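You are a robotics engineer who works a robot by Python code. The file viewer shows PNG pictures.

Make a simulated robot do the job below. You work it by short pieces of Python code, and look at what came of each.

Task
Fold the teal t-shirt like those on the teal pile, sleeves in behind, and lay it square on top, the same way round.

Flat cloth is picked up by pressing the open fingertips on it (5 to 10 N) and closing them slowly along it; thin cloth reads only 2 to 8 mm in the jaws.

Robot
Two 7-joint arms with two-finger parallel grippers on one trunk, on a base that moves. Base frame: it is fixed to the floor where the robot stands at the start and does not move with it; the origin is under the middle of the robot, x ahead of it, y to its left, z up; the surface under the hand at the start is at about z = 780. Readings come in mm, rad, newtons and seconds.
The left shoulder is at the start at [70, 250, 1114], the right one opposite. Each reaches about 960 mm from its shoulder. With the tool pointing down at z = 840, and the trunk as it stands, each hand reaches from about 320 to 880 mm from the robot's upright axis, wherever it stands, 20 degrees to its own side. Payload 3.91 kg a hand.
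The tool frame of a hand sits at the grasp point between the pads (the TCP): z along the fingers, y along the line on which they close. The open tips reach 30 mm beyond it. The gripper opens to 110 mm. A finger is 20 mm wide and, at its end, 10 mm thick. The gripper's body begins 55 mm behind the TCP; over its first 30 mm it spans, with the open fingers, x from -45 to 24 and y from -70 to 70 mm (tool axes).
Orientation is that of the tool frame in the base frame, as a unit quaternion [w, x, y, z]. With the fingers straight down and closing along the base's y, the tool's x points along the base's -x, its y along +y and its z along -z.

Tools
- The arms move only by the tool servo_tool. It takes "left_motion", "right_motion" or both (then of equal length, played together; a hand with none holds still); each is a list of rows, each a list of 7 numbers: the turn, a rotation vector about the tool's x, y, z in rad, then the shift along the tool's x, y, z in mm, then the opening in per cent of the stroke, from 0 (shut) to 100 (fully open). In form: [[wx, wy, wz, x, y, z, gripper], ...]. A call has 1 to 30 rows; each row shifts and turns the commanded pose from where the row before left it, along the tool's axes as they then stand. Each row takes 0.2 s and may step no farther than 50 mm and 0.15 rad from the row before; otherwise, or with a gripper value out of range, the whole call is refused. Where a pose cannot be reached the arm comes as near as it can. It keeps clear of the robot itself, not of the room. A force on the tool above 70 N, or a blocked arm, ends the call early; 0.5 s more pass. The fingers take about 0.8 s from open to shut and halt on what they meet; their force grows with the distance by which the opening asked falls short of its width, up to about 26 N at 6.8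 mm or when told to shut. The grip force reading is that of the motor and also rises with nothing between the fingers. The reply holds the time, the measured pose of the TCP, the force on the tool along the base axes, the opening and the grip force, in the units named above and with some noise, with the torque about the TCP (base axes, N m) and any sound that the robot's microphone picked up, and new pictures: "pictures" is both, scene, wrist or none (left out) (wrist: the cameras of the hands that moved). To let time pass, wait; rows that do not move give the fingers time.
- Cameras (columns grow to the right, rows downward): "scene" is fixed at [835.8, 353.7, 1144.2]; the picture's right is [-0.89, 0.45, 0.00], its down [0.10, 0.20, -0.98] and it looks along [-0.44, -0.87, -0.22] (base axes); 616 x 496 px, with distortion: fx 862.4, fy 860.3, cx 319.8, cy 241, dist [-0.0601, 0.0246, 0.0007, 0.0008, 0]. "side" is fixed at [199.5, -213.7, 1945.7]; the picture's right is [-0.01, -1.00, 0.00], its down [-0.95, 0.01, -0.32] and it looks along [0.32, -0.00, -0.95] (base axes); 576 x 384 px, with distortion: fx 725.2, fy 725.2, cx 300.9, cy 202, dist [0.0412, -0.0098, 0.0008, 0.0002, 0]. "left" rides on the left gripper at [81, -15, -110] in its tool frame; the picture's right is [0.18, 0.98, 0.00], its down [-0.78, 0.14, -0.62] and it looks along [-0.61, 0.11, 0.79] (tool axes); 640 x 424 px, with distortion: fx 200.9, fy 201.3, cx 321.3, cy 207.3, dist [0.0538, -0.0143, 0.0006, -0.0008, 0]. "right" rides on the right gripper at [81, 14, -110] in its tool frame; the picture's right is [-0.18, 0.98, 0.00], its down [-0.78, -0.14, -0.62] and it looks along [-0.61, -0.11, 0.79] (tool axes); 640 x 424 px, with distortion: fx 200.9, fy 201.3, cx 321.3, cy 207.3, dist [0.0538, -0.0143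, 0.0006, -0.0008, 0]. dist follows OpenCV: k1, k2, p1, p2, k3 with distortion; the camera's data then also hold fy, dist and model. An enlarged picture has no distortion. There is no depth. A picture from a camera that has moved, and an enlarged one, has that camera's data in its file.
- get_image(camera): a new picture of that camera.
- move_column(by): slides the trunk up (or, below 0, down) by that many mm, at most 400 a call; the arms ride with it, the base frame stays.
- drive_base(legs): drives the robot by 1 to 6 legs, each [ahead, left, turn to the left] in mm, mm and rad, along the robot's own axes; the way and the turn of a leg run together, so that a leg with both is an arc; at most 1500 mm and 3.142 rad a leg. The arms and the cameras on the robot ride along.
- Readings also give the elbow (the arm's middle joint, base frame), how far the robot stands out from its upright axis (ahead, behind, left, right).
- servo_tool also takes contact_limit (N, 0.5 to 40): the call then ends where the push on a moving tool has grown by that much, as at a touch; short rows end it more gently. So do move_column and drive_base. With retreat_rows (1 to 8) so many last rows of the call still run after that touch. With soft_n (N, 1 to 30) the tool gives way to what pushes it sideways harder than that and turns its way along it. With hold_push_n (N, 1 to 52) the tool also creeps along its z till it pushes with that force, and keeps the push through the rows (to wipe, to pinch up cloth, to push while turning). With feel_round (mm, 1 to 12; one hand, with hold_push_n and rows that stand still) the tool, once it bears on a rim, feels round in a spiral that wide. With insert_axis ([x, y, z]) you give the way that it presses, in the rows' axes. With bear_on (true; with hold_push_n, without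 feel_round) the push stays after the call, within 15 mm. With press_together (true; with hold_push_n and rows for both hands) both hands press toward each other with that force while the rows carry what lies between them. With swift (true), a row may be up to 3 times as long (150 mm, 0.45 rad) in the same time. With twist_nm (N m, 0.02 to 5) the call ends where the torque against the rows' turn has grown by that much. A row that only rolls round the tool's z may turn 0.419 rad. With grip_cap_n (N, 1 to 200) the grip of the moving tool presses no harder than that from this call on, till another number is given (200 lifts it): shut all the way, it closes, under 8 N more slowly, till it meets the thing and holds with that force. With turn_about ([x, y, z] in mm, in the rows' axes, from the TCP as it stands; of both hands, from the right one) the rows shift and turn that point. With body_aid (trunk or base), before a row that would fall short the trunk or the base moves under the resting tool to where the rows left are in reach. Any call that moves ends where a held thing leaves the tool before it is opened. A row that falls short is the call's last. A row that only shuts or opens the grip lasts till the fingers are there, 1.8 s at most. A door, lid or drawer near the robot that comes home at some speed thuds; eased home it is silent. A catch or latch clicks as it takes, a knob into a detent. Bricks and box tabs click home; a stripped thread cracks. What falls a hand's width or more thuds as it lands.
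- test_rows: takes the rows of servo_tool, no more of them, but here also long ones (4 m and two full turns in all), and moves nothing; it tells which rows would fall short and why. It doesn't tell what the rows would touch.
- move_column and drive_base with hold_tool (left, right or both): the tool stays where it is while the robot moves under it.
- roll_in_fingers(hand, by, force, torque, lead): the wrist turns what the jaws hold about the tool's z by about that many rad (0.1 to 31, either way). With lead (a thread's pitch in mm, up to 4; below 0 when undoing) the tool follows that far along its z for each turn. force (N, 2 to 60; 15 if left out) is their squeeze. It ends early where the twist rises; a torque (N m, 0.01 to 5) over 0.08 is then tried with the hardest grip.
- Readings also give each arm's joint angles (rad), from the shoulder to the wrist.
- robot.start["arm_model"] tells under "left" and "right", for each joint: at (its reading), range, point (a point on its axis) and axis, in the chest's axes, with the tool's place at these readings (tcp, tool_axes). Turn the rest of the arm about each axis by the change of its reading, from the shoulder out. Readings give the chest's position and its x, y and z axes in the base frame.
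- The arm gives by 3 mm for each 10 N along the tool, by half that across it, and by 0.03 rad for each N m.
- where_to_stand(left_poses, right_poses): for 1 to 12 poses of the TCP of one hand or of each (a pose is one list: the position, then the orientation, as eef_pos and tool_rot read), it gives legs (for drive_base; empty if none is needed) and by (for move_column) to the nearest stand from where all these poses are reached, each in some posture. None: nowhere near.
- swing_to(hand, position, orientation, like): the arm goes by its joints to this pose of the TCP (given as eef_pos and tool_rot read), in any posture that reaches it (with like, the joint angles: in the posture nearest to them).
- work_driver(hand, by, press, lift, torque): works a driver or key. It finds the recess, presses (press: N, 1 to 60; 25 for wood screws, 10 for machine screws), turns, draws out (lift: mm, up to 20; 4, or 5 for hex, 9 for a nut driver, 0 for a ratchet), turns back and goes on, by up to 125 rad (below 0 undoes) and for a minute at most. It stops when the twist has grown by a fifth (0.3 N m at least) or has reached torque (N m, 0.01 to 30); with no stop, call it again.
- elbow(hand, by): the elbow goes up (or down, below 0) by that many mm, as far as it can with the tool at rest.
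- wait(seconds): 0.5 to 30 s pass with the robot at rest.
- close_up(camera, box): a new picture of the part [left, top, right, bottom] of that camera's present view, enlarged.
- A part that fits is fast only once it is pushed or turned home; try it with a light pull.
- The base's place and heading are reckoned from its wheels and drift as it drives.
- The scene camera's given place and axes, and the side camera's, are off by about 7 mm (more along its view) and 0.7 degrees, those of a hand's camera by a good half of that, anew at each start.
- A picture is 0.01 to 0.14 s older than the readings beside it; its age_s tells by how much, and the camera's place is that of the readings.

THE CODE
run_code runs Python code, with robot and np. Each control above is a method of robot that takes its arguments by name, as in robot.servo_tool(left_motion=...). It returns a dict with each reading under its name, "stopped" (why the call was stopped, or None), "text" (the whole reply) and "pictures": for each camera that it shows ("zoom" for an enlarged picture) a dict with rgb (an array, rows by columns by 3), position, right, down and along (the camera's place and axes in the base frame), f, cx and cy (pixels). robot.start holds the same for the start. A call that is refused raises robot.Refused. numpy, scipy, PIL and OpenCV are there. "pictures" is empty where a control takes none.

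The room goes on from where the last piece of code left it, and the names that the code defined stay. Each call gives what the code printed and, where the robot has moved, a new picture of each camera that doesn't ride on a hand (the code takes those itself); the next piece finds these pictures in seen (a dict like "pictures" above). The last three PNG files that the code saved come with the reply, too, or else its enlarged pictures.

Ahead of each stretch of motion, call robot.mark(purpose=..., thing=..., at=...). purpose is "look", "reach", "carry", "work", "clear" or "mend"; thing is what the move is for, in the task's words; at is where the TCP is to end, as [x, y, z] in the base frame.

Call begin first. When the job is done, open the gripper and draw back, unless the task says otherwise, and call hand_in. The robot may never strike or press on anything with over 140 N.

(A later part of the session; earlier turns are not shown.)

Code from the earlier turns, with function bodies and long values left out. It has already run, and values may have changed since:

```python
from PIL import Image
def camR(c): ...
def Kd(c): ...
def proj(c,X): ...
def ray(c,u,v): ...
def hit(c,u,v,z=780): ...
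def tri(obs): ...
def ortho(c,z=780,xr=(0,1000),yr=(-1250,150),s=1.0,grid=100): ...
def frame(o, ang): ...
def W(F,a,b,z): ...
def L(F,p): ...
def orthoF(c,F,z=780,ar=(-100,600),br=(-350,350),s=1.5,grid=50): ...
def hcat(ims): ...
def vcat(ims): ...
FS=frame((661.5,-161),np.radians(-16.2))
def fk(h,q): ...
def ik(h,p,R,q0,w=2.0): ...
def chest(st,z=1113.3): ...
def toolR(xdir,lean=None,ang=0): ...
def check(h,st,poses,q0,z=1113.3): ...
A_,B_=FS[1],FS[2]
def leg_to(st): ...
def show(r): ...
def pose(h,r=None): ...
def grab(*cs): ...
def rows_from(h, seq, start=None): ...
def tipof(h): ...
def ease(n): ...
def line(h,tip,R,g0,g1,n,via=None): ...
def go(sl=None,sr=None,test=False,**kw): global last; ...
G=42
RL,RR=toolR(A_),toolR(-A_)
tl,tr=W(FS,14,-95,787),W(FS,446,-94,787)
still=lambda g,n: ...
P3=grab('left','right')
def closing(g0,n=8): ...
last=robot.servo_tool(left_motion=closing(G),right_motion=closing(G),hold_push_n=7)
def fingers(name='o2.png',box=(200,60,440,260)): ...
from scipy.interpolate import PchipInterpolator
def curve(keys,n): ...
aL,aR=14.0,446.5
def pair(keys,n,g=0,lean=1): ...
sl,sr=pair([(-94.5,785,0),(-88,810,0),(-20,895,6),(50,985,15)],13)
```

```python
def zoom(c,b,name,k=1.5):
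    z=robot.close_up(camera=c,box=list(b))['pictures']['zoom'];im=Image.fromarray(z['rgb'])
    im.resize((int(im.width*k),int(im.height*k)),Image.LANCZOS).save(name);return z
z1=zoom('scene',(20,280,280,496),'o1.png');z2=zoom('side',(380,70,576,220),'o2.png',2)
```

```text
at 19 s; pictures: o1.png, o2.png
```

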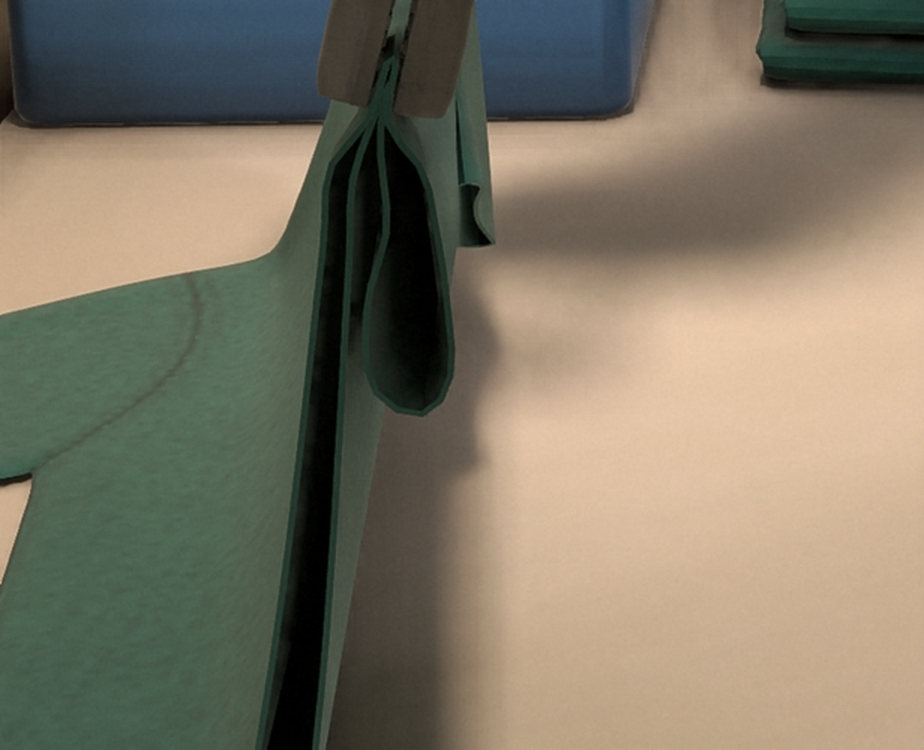

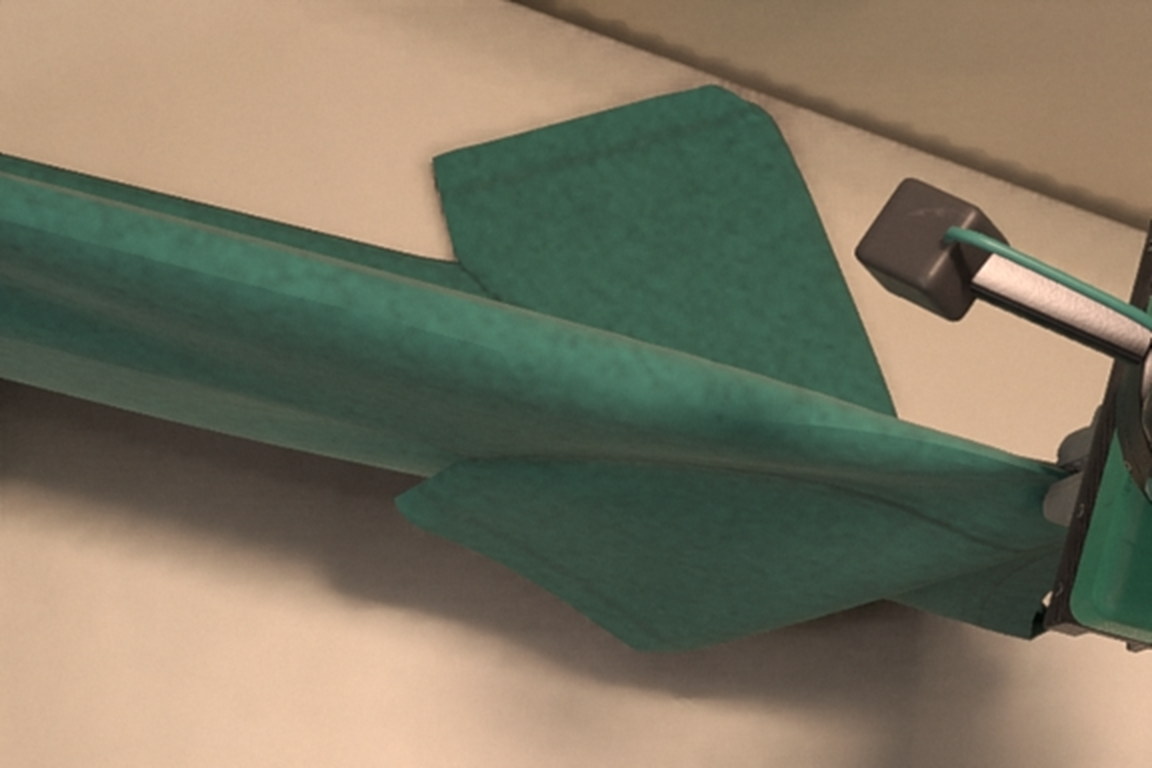

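```python
X,e=tri([(z1,493/1.5,243/1.5),(z2,640/2,650/2)]);print(L(FS,X),e)
X,e=tri([(z1,470/1.5,185/1.5),(z2,397/2,503/2)]);print(L(FS,X),e)
def hitplane(c,u,v,F,a):
    r=ray(c,u,v);t=(a-L(F,c['position'])[0])/(r@F[1]);return L(F,c['position']+t*r)
for p in [(382,110),(390,58),(415,413),(290,745)]: print(p,hitplane(z1,p[0]/1.5,p[1]/1.5,FS,3))
print([np.round(L(FS,hit(z2,u/2,v/2,785))) for u,v in [(435,158),(715,87),(770,115),(458,262)]])
```

```text
[376.50707192  31.95031228 813.11344002] [np.float64(2.4182541834282367), np.float64(2.418254183428109)]
[285.30320415  37.6569725  864.39883069] [np.float64(1.3908774957888446), np.float64(1.3908774957889773)]
(382, 110) [  3.         49.3654698 976.0266164]
(390, 58) [  3.          47.40287066 986.11865877]
(415, 413) [  3.          46.14499036 914.64088466]
(290, 745) [  3.          73.37560268 846.89005572]
[array([279., 199., 785.]), array([367., 252., 785.]), array([388., 246., 785.]), array([295., 162., 785.])]
at 19 s; pictures: none, as the robot has not moved
```

```python
sl,sr=pair([(50,981,15),(20,958,18),(-30,910,24),(-85,857,30)],10)
go(sl,sr)
z1=zoom('scene',(100,280,380,496),'o1.png')
hcat([Image.fromarray(c['rgb']) for c in grab('left','right').values()]).save('o2.png')
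```

```text
stopped None
clock 21.9
robot x, y, heading [-37.5, -202.9, -0.271]
chest position [-32.3, -204.3, 1113.6]
left tip [ 575.8 -150.2  857.3] FS [ 13.6 -85.3 857.3] z-ax [ 0.478 -0.134 -0.868] F [0.1, -0.4, -0.3] w 3.3 g 25.7 q [ 1.56  0.92 -1.75  2.16 -2.2   1.28 -0.22]
right tip [ 454.9 -565.3  855.6] FS [445.9 -85.6 855.6] z-ax [ 0.478 -0.13  -0.868] F [-0.1, 0.3, -0.2] w 3.3 g 26.1 q [ 1.89  0.84 -2.15  2.17 -2.15  1.08 -0.03]
at 22 s; pictures: scene, side, o1.png, o2.png
```

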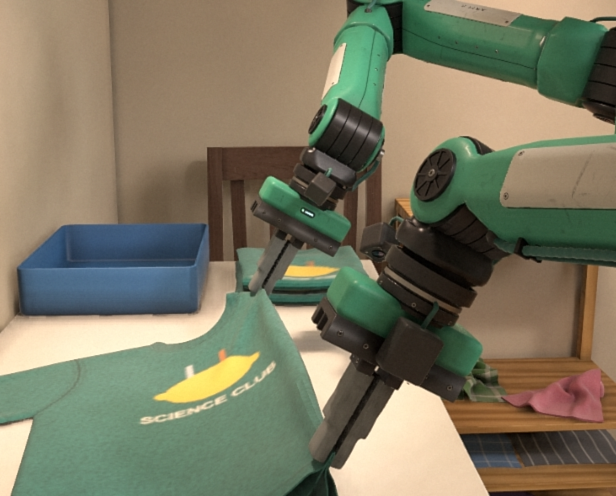

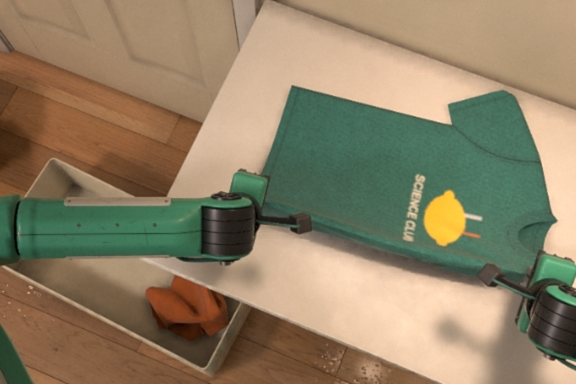

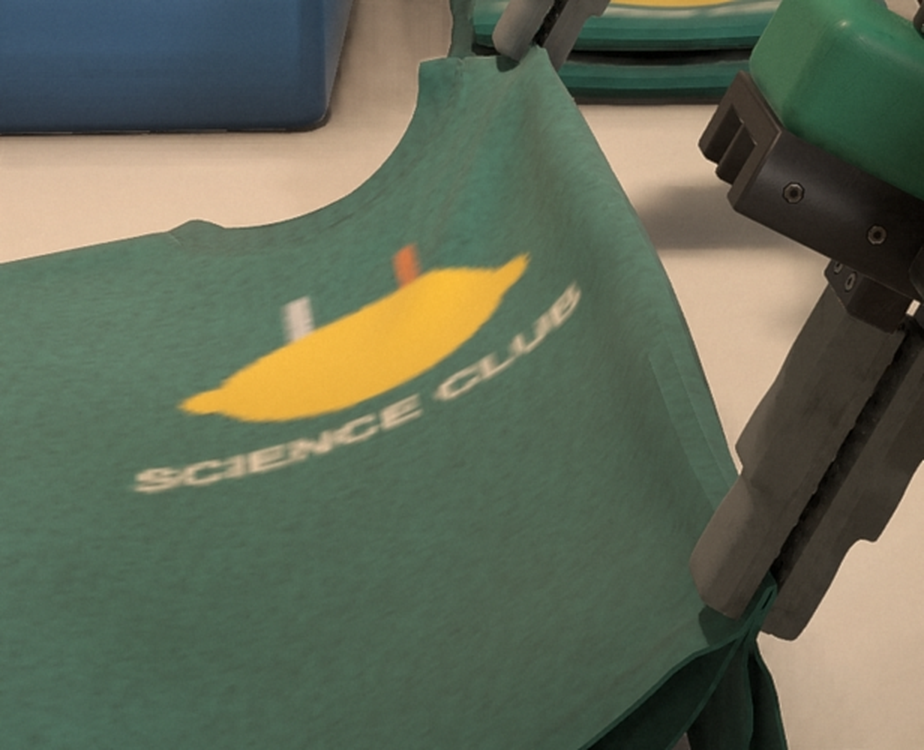

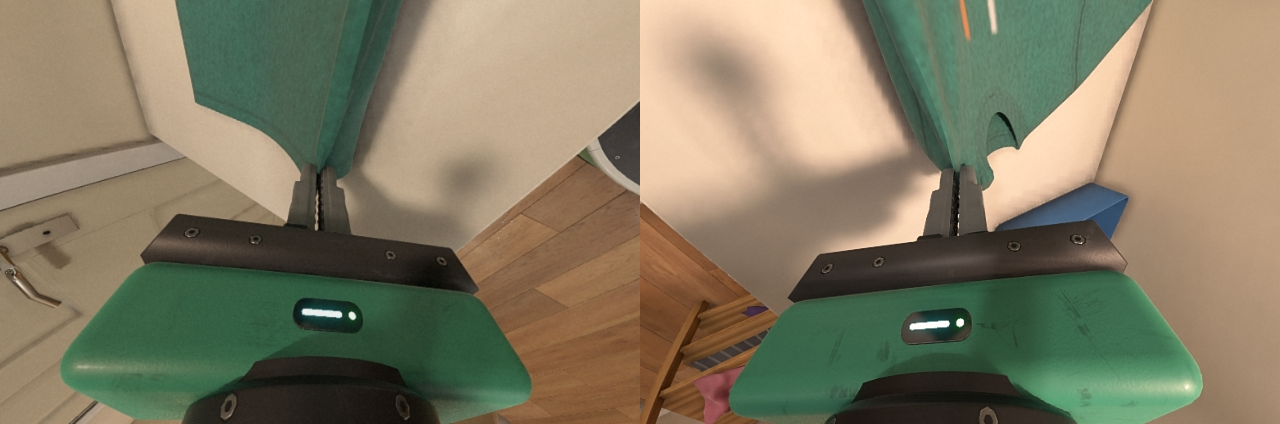

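```python
sl,sr=pair([(-85,857,30),(-105,840,32),(-140,816,34),(-168,799,35)],8)
go(sl,sr)
fingers('o2.png',(160,0,480,212))
orthoF(grab('side')['side'],FS,788).save('o1.png')
```

```text
stopped None
clock 24.1
robot x, y, heading [-37.5, -202.9, -0.271]
chest position [-32.8, -204.1, 1112.5]
left tip [ 496.3 -127.3  799.4] FS [  13.7 -168.1  799.4] z-ax [ 0.552 -0.163 -0.818] F [0.2, -0.4, -0.2] w 3.3 g 26.1 q [ 1.4   0.99 -1.86  2.39 -2.58  1.32  0.03]
right tip [ 376.1 -544.2  798. ] FS [ 447.6 -167.2  798. ] z-ax [ 0.55  -0.163 -0.819] F [0.0, 0.0, 0.0] w 3.3 g 25.7 q [ 1.67  0.9  -2.16  2.39 -2.58  1.24  0.22]
at 24 s; pictures: scene, side, o2.png, o1.png
```

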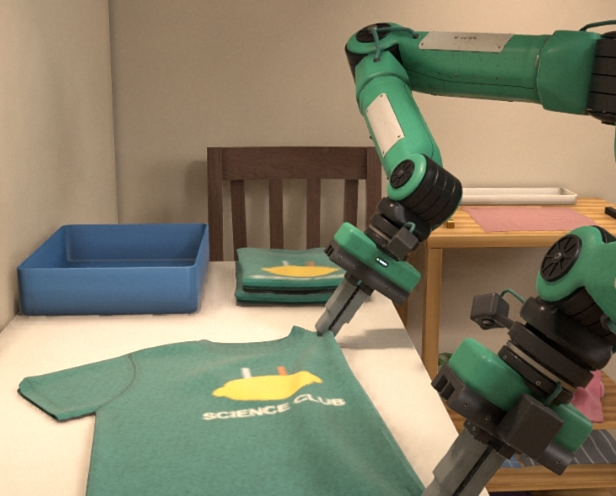

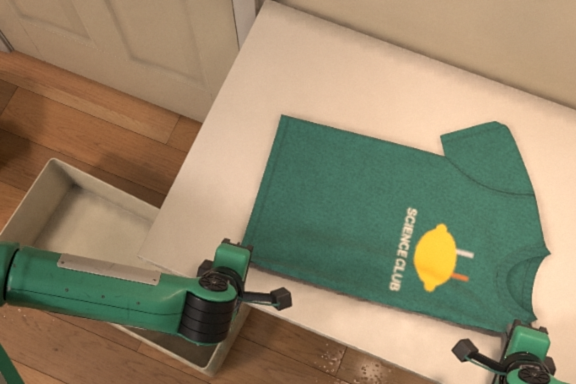

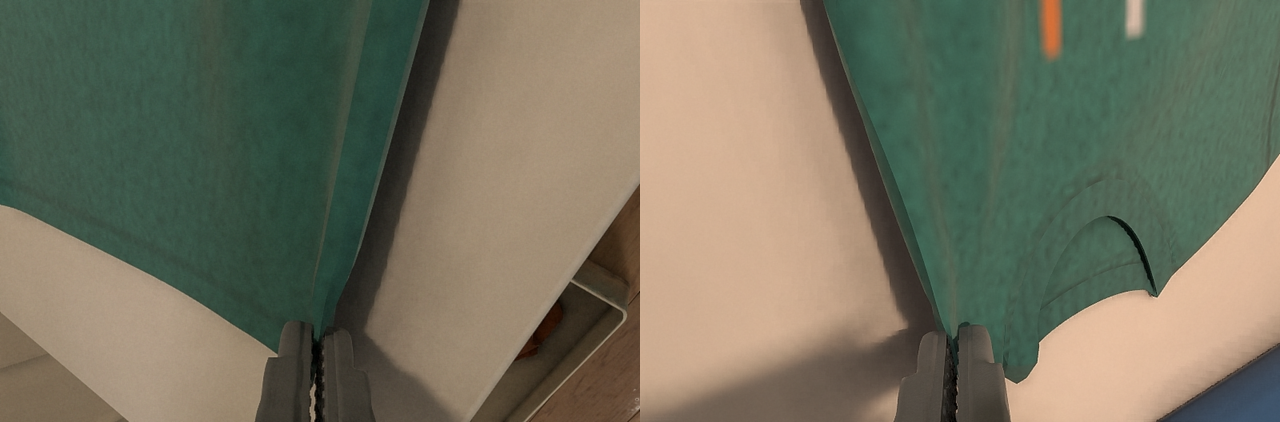

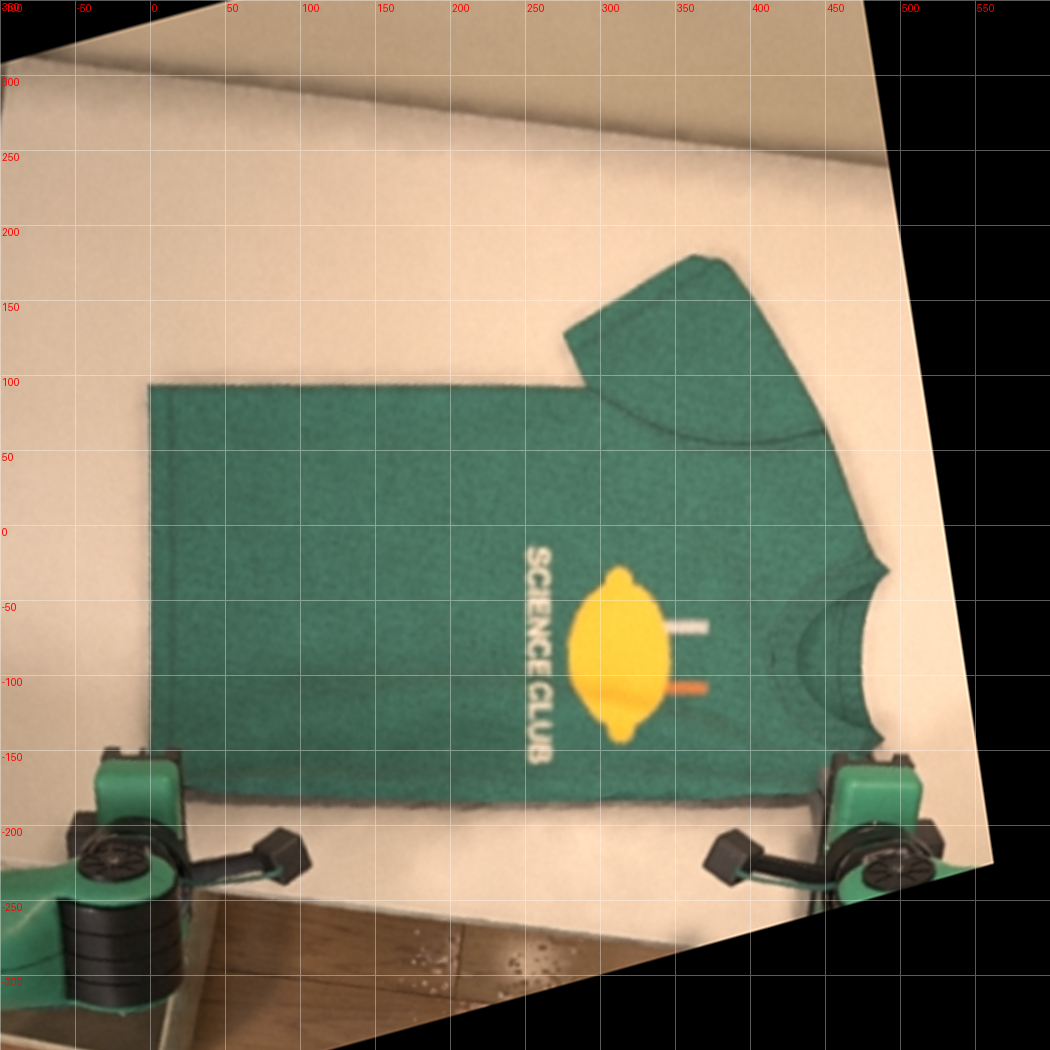

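```python
def pairg(keys,n,lean=1):
    c=curve(keys,n)
    return ([(W(FS,aL,b,z),toolR(A_,lean*B_,t),g) for b,z,t,g in c],[(W(FS,aR,b,z-1),toolR(-A_,lean*B_,t),g) for b,z,t,g in c])
s0=[[(*tipof(h),14)] for h in ['left','right']]
s1=pairg([(-168,799,35,14),(-180,816,32,18),(-170,850,22,28),(-90,868,10,G),(-15,845,2,G),(7,815,0,G)],12)
sl,sr=s0[0]+s1[0],s0[1]+s1[1]
go(sl,sr,test=True)
robot.mark(purpose='clear',thing='teal t-shirt, near fold',at=[float(x) for x in W(FS,aL,-185,870)])
robot.mark(purpose='reach',thing='teal t-shirt, let go of near fold and go to far fold line',at=[float(x) for x in W(FS,aL,7,845)])
go(sl,sr)
P2=grab('left','right','side')
hcat([orthoF(P2['left'],FS,786,(-60,160),(-200,110),2.5),orthoF(P2['right'],FS,786,(320,540),(-200,110),2.5)]).save('o1.png')
orthoF(P2['side'],FS,788,(-50,550),(-250,250)).save('o2.png')
```

```text
every row is in reach
stopped None
clock 27.6
robot x, y, heading [-37.5, -202.9, -0.271]
chest position [-31.4, -204.7, 1114.6]
left tip [ 664.3 -177.3  814.1] FS [ 14.8   7.2 814.1] z-ax [-0.001  0.004 -1.   ] F [0.1, -0.2, 0.2] w 45.9 g 0.0 q [ 1.53  0.64 -1.71  1.47 -1.59  1.4  -0.74]
right tip [ 544.1 -590.5  813.8] FS [445.2   7.1 813.8] z-ax [ 0.002 -0.003 -1.   ] F [0.0, -0.2, 0.0] w 46.2 g 0.2 q [ 1.71  0.6  -1.99  1.49 -1.43  1.24 -0.73]
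at 28 s; pictures: scene, side, o1.png, o2.png
```

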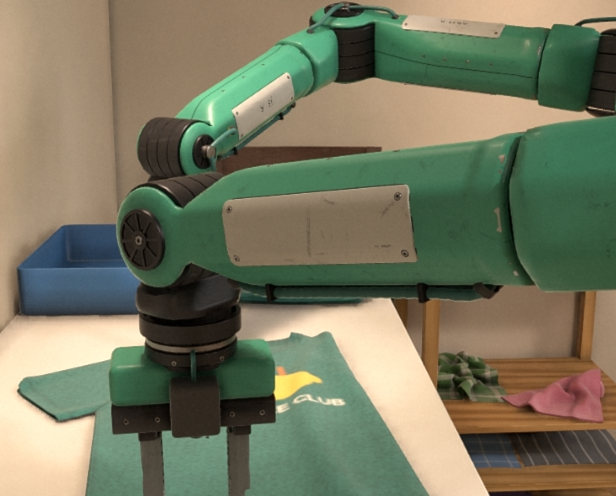

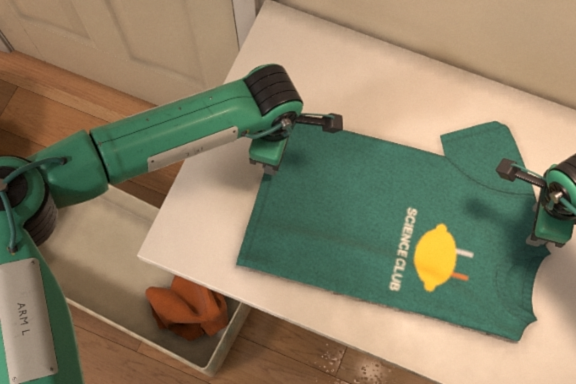

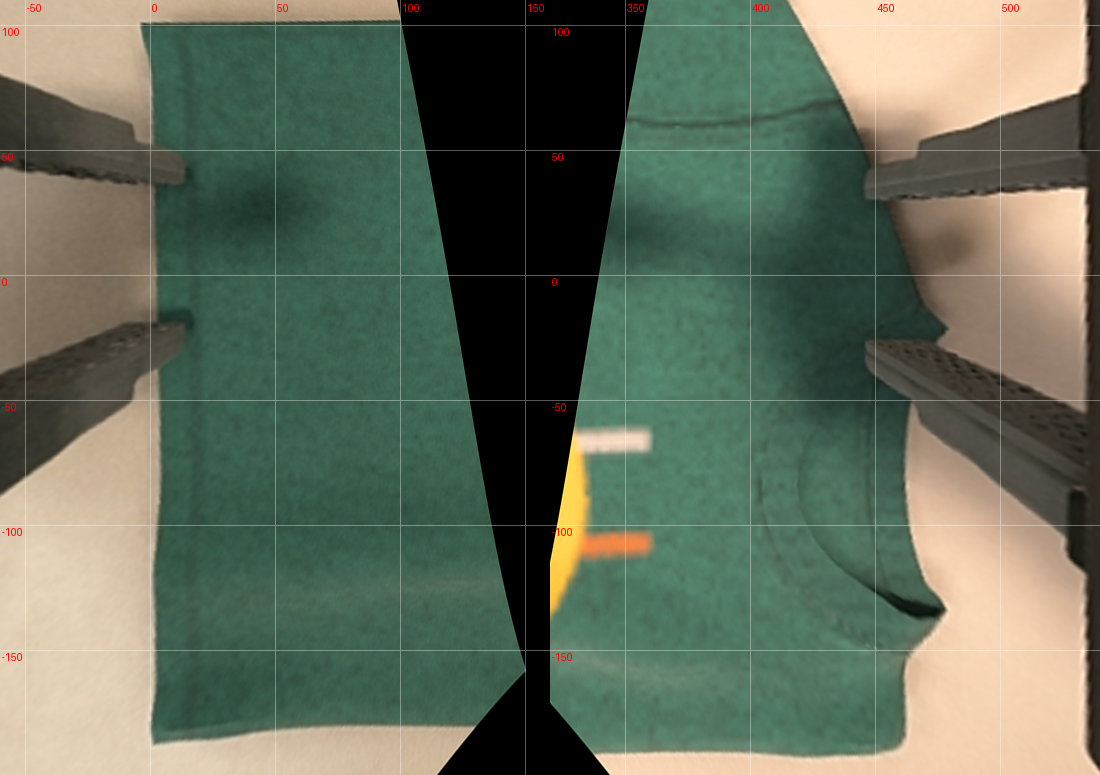

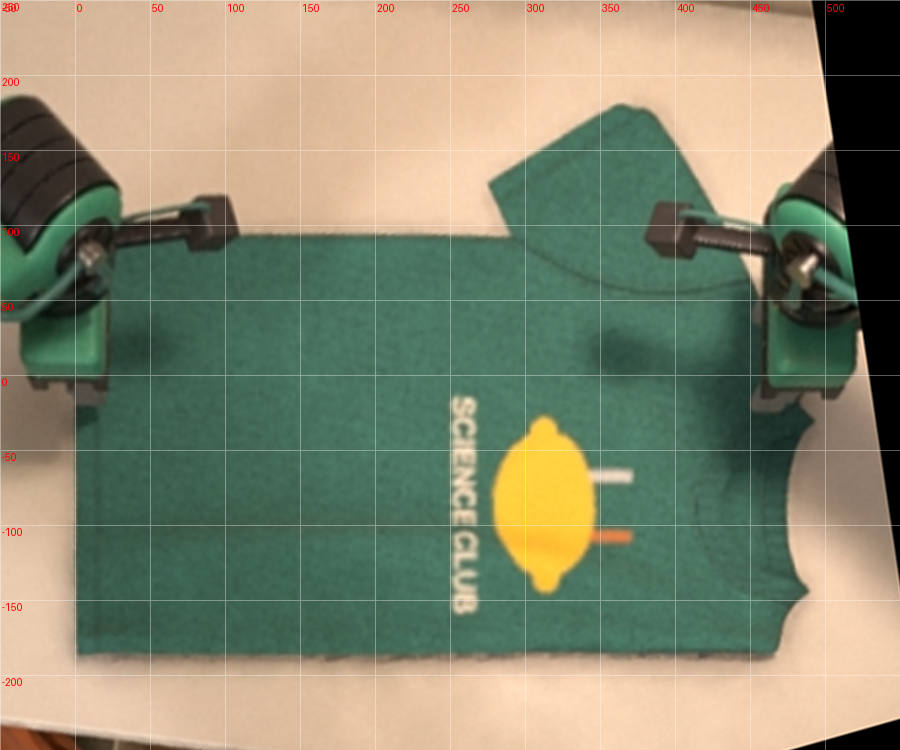

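```python
aL,aR=14.5,445.0
robot.mark(purpose='reach',thing='teal t-shirt, far fold line',at=[float(x) for x in W(FS,aL,7,815)])
go(line('left',W(FS,aL,7,787),RL,G,G,2),line('right',W(FS,aR,7,786.5),RR,G,G,2))
last=robot.servo_tool(left_motion=still(G,5),right_motion=still(G,5),hold_push_n=7);show(last)
ok=min(last['left_contact_force'][2],last['right_contact_force'][2])>4.5
def closing_shift(h,d,g0,n=10):
    v=pose(h)[1].T@d/n;v[2]=0;out=[]
    for g in np.linspace(g0,3,n+1)[1:]:
        if g<4:g=0
        out+=[[0,0,0,*map(float,v/2),float(g)]]*2
    return out+still(0,2)
if ok:
    robot.mark(purpose='work',thing='teal t-shirt, pinch far fold line',at=[float(x) for x in W(FS,aL,-13,815)])
    last=robot.servo_tool(left_motion=closing_shift('left',-20*B_,G),right_motion=closing_shift('right',-20*B_,G),hold_push_n=7);show(last)
fingers()
orthoF(grab('side')['side'],FS,788,(-50,550),(-250,250)).save('o1.png')
```

```text
stopped None
clock 28.4
robot x, y, heading [-37.5, -202.9, -0.271]
chest position [-31.3, -204.7, 1114.6]
left tip [ 664.3 -176.5  787.4] FS [ 14.1   7.  787.4] z-ax [ 0.     0.003 -1.   ] F [0.0, 0.1, 0.1] w 45.9 g 0.1 q [ 1.5   0.63 -1.72  1.45 -1.61  1.36 -0.75]
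right tip [ 544.3 -590.9  787. ] FS [445.5   7.4 787. ] z-ax [ 0.002 -0.003 -1.   ] F [-0.1, -0.3, 0.1] w 46.2 g 0.0 q [ 1.67  0.6  -2.    1.47 -1.45  1.2  -0.73]
stopped None
clock 29.5
robot x, y, heading [-37.6, -202.9, -0.271]
chest position [-33.0, -204.1, 1114.7]
left tip [ 664.2 -176.9  785. ] FS [ 14.5   7.  785. ] z-ax [-0.001 -0.006 -1.   ] F [-0.2, 0.8, 7.8] w 45.9 g 0.1 q [ 1.49  0.63 -1.72  1.44 -1.61  1.36 -0.75]
right tip [ 544.3 -590.6  782.6] FS [445.2   7.3 782.6] z-ax [ 0.002 -0.003 -1.   ] F [-0.2, -1.3, 7.3] w 46.2 g 0.1 q [ 1.66  0.59 -2.    1.46 -1.46  1.2  -0.73]
stopped None
clock 34.2
robot x, y, heading [-37.5, -202.9, -0.271]
chest position [-32.0, -204.5, 1114.5]
left tip [ 646.8 -172.1  785. ] FS [ 14.8 -11.1 785. ] z-ax [ 0.005 -0.004 -1.   ] F [2.0, -1.3, 6.6] w 7.8 g 4.4 q [ 1.49  0.66 -1.73  1.52 -1.63  1.35 -0.7 ]
right tip [ 526.6 -584.6  782.9] FS [444.4 -11.4 782.9] z-ax [ 0.01  -0.003 -1.   ] F [1.8, 0.2, 8.5] w 3.7 g 26.2 q [ 1.67  0.62 -2.01  1.54 -1.48  1.19 -0.67]
at 34 s; pictures: scene, side, o2.png, o1.png
```

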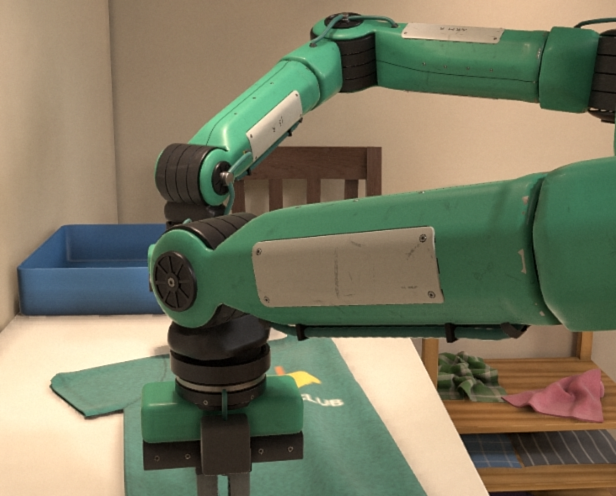

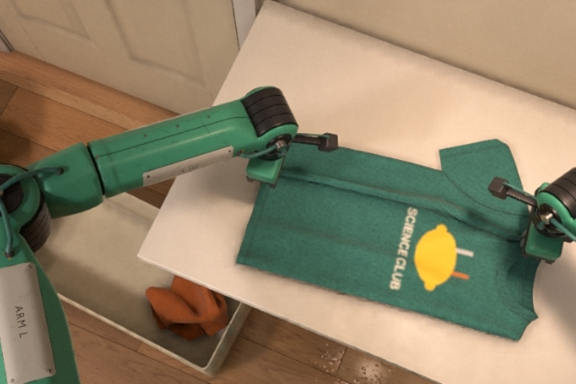

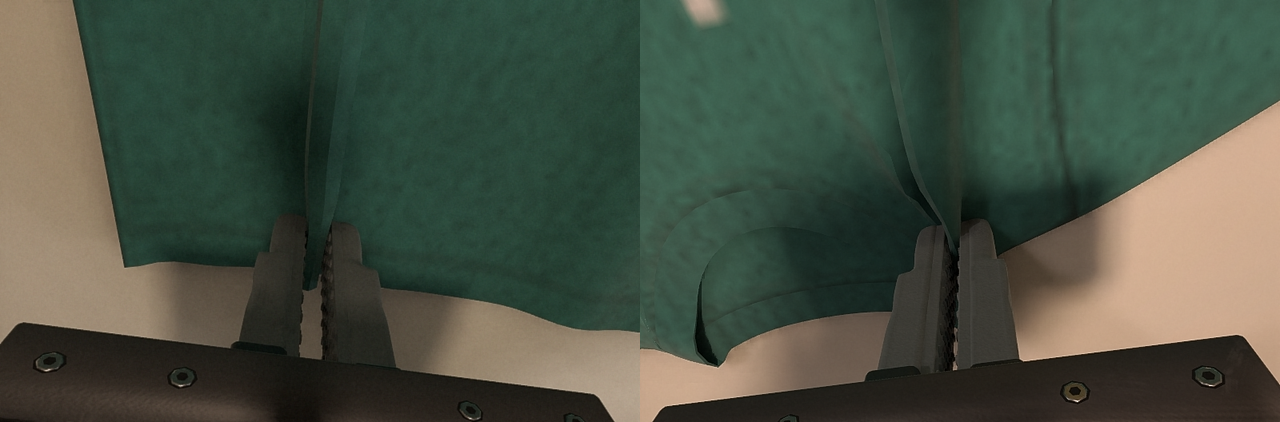

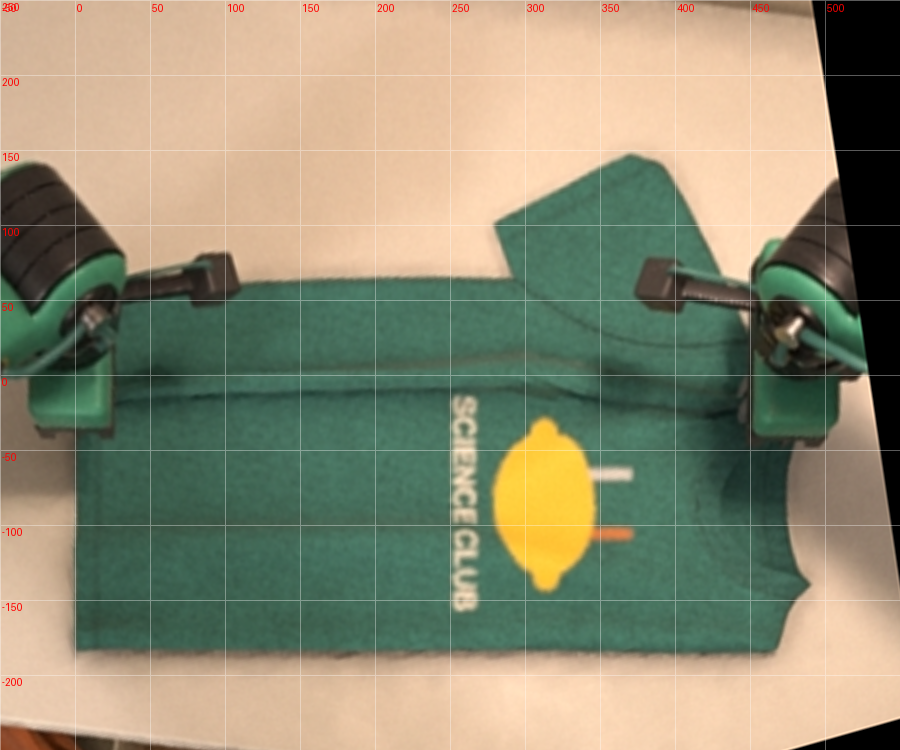

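```python
aL,aR=14.3,445.0
robot.mark(purpose='work',thing='teal t-shirt, fold far side and sleeve under',at=[float(x) for x in W(FS,aL,-170,1000)])
s0=pair([(-11.3,785,0),(-11.5,787,0)],1,lean=-1)
sl,sr=pair([(-11.5,787,0),(-20,812,0),(-95,895,6),(-155,948,12),(-178,970,15)],14,lean=-1)
go(s0[0]+sl,s0[1]+sr)
z1=zoom('scene',(220,280,480,496),'o1.png');z2=zoom('side',(380,220,576,370),'o2.png',2)
hcat([Image.fromarray(c['rgb']) for c in grab('left','right').values()]).save('o3.png')
```

```text
stopped None
clock 37.7
robot x, y, heading [-37.5, -202.9, -0.271]
chest position [-32.1, -204.4, 1113.5]
left tip [ 486.4 -124.2  967.5] FS [  13.5 -178.4  967.5] z-ax [-0.252  0.076 -0.965] F [-0.1, 0.0, -0.1] w 3.3 g 25.0 q [ 1.74  0.84 -1.6   1.93 -1.2   1.74 -0.46]
right tip [ 366.4 -539.7  967.1] FS [ 446.  -177.7  967.1] z-ax [-0.253  0.072 -0.965] F [0.2, 0.0, -0.3] w 3.7 g 26.6 q [ 1.96  0.82 -1.89  1.94 -1.1   1.59 -0.51]
at 39 s; pictures: scene, side, o1.png, o2.png, o3.png
```

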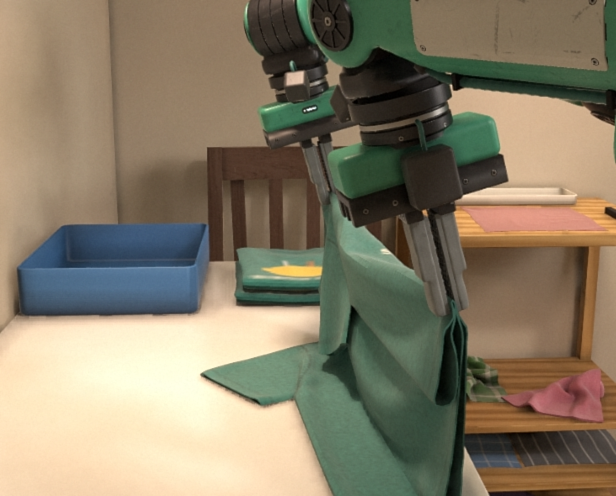

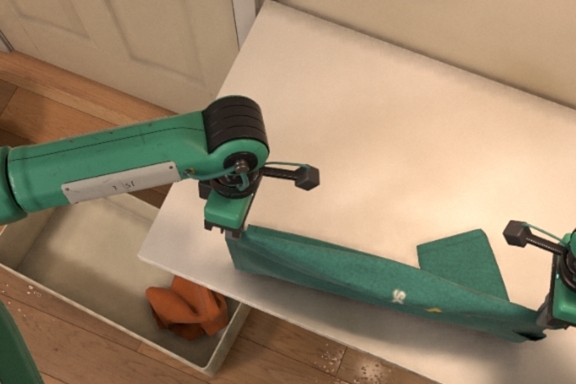

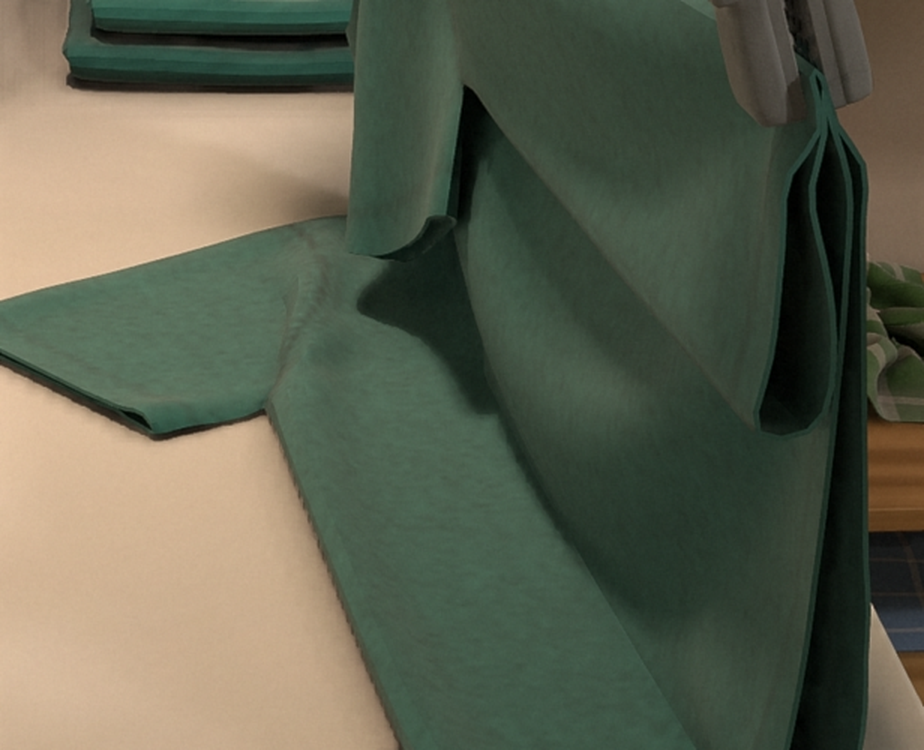

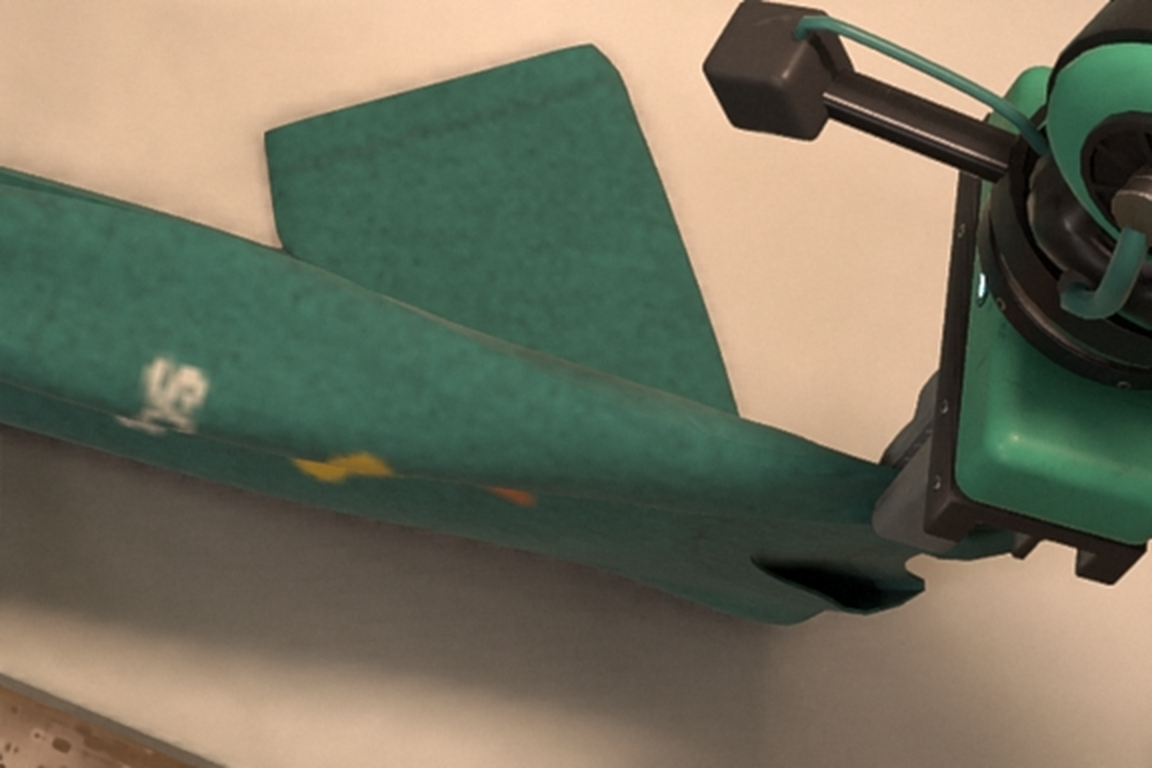

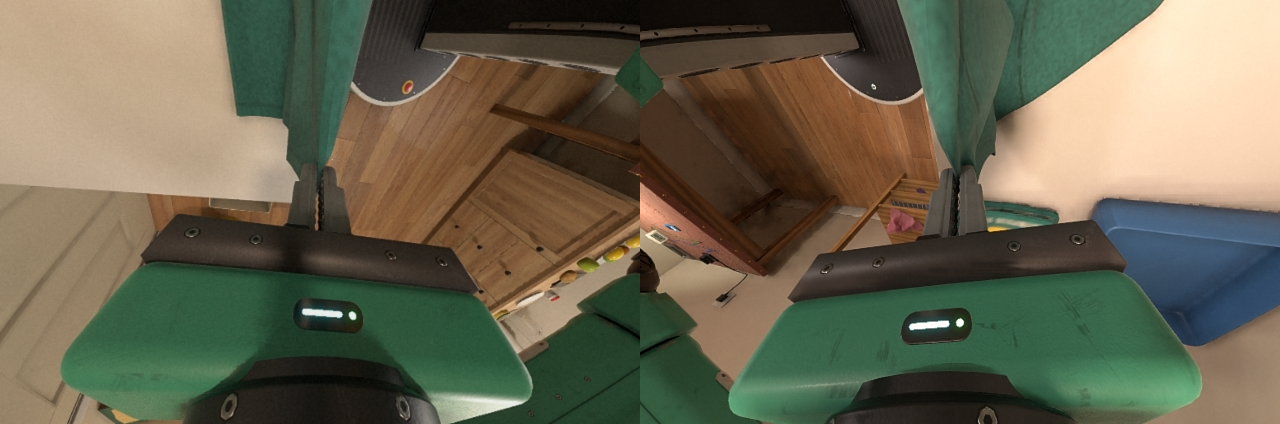

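```python
print(hitplane(z1,350/1.5,252/1.5,FS,378),hitplane(z1,445/1.5,218/1.5,FS,282),hitplane(z1,790/1.5,435/1.5,FS,3),hitplane(z1,822/1.5,108/1.5,FS,3))
print([np.round(L(FS,hit(z2,u/2,v/2,785))) for u,v in [(266,132),(593,45),(620,72),(283,248),(738,415),(790,623),(5,425)]])
print([np.round(L(FS,hit(z1,u/1.5,v/1.5,785))) for u,v in [(268,412),(155,436),(398,745)]])
```

```text
[ 378.         -146.26695584  798.81089633] [ 282.         -157.50325715  843.62034459] [   3.         -169.47783204  893.20079743] [   3.         -173.84737475  963.57735407]
[array([280., -75., 785.]), array([376., -18., 785.]), array([387., -25., 785.]), array([ 294., -111.,  785.]), array([ 444., -126.,  785.]), array([ 471., -185.,  785.]), array([ 222., -190.,  785.])]
[array([ 284., -104.,  785.]), array([272., -68., 785.]), array([  84., -103.,  785.])]
at 39 s; pictures: none, as the robot has not moved
```

```python
s0=pair([(-178,968,15),(-190,967,19)],1,lean=-1)
sl,sr=pair([(-190,967,19),(-180,958,20),(-130,909,25),(-76,858,29),(-40,826,31),(-6,803,32)],17,lean=-1)
go(s0[0]+sl,s0[1]+sr)
fingers('o2.png',(160,0,480,212))
orthoF(grab('side')['side'],FS,795,(-50,550),(-250,150),2).save('o1.png')
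```

```text
stopped None
clock 43.7
robot x, y, heading [-37.5, -202.9, -0.271]
chest position [-30.7, -204.7, 1110.9]
left tip [ 650.8 -173.7  802.1] FS [ 15.2  -6.7 802.1] z-ax [-0.509  0.143 -0.849] F [-0.4, 0.2, 0.1] w 3.3 g 25.2 q [ 1.47  0.39 -1.73  0.94 -1.24  1.83 -1.02]
right tip [ 531.  -587.3  800.8] FS [445.8  -6.4 800.8] z-ax [-0.508  0.148 -0.849] F [0.1, -0.1, -0.2] w 3.7 g 26.4 q [ 1.57  0.38 -1.96  0.96 -1.06  1.73 -1.04]
at 44 s; pictures: scene, side, o2.png, o1.png
```

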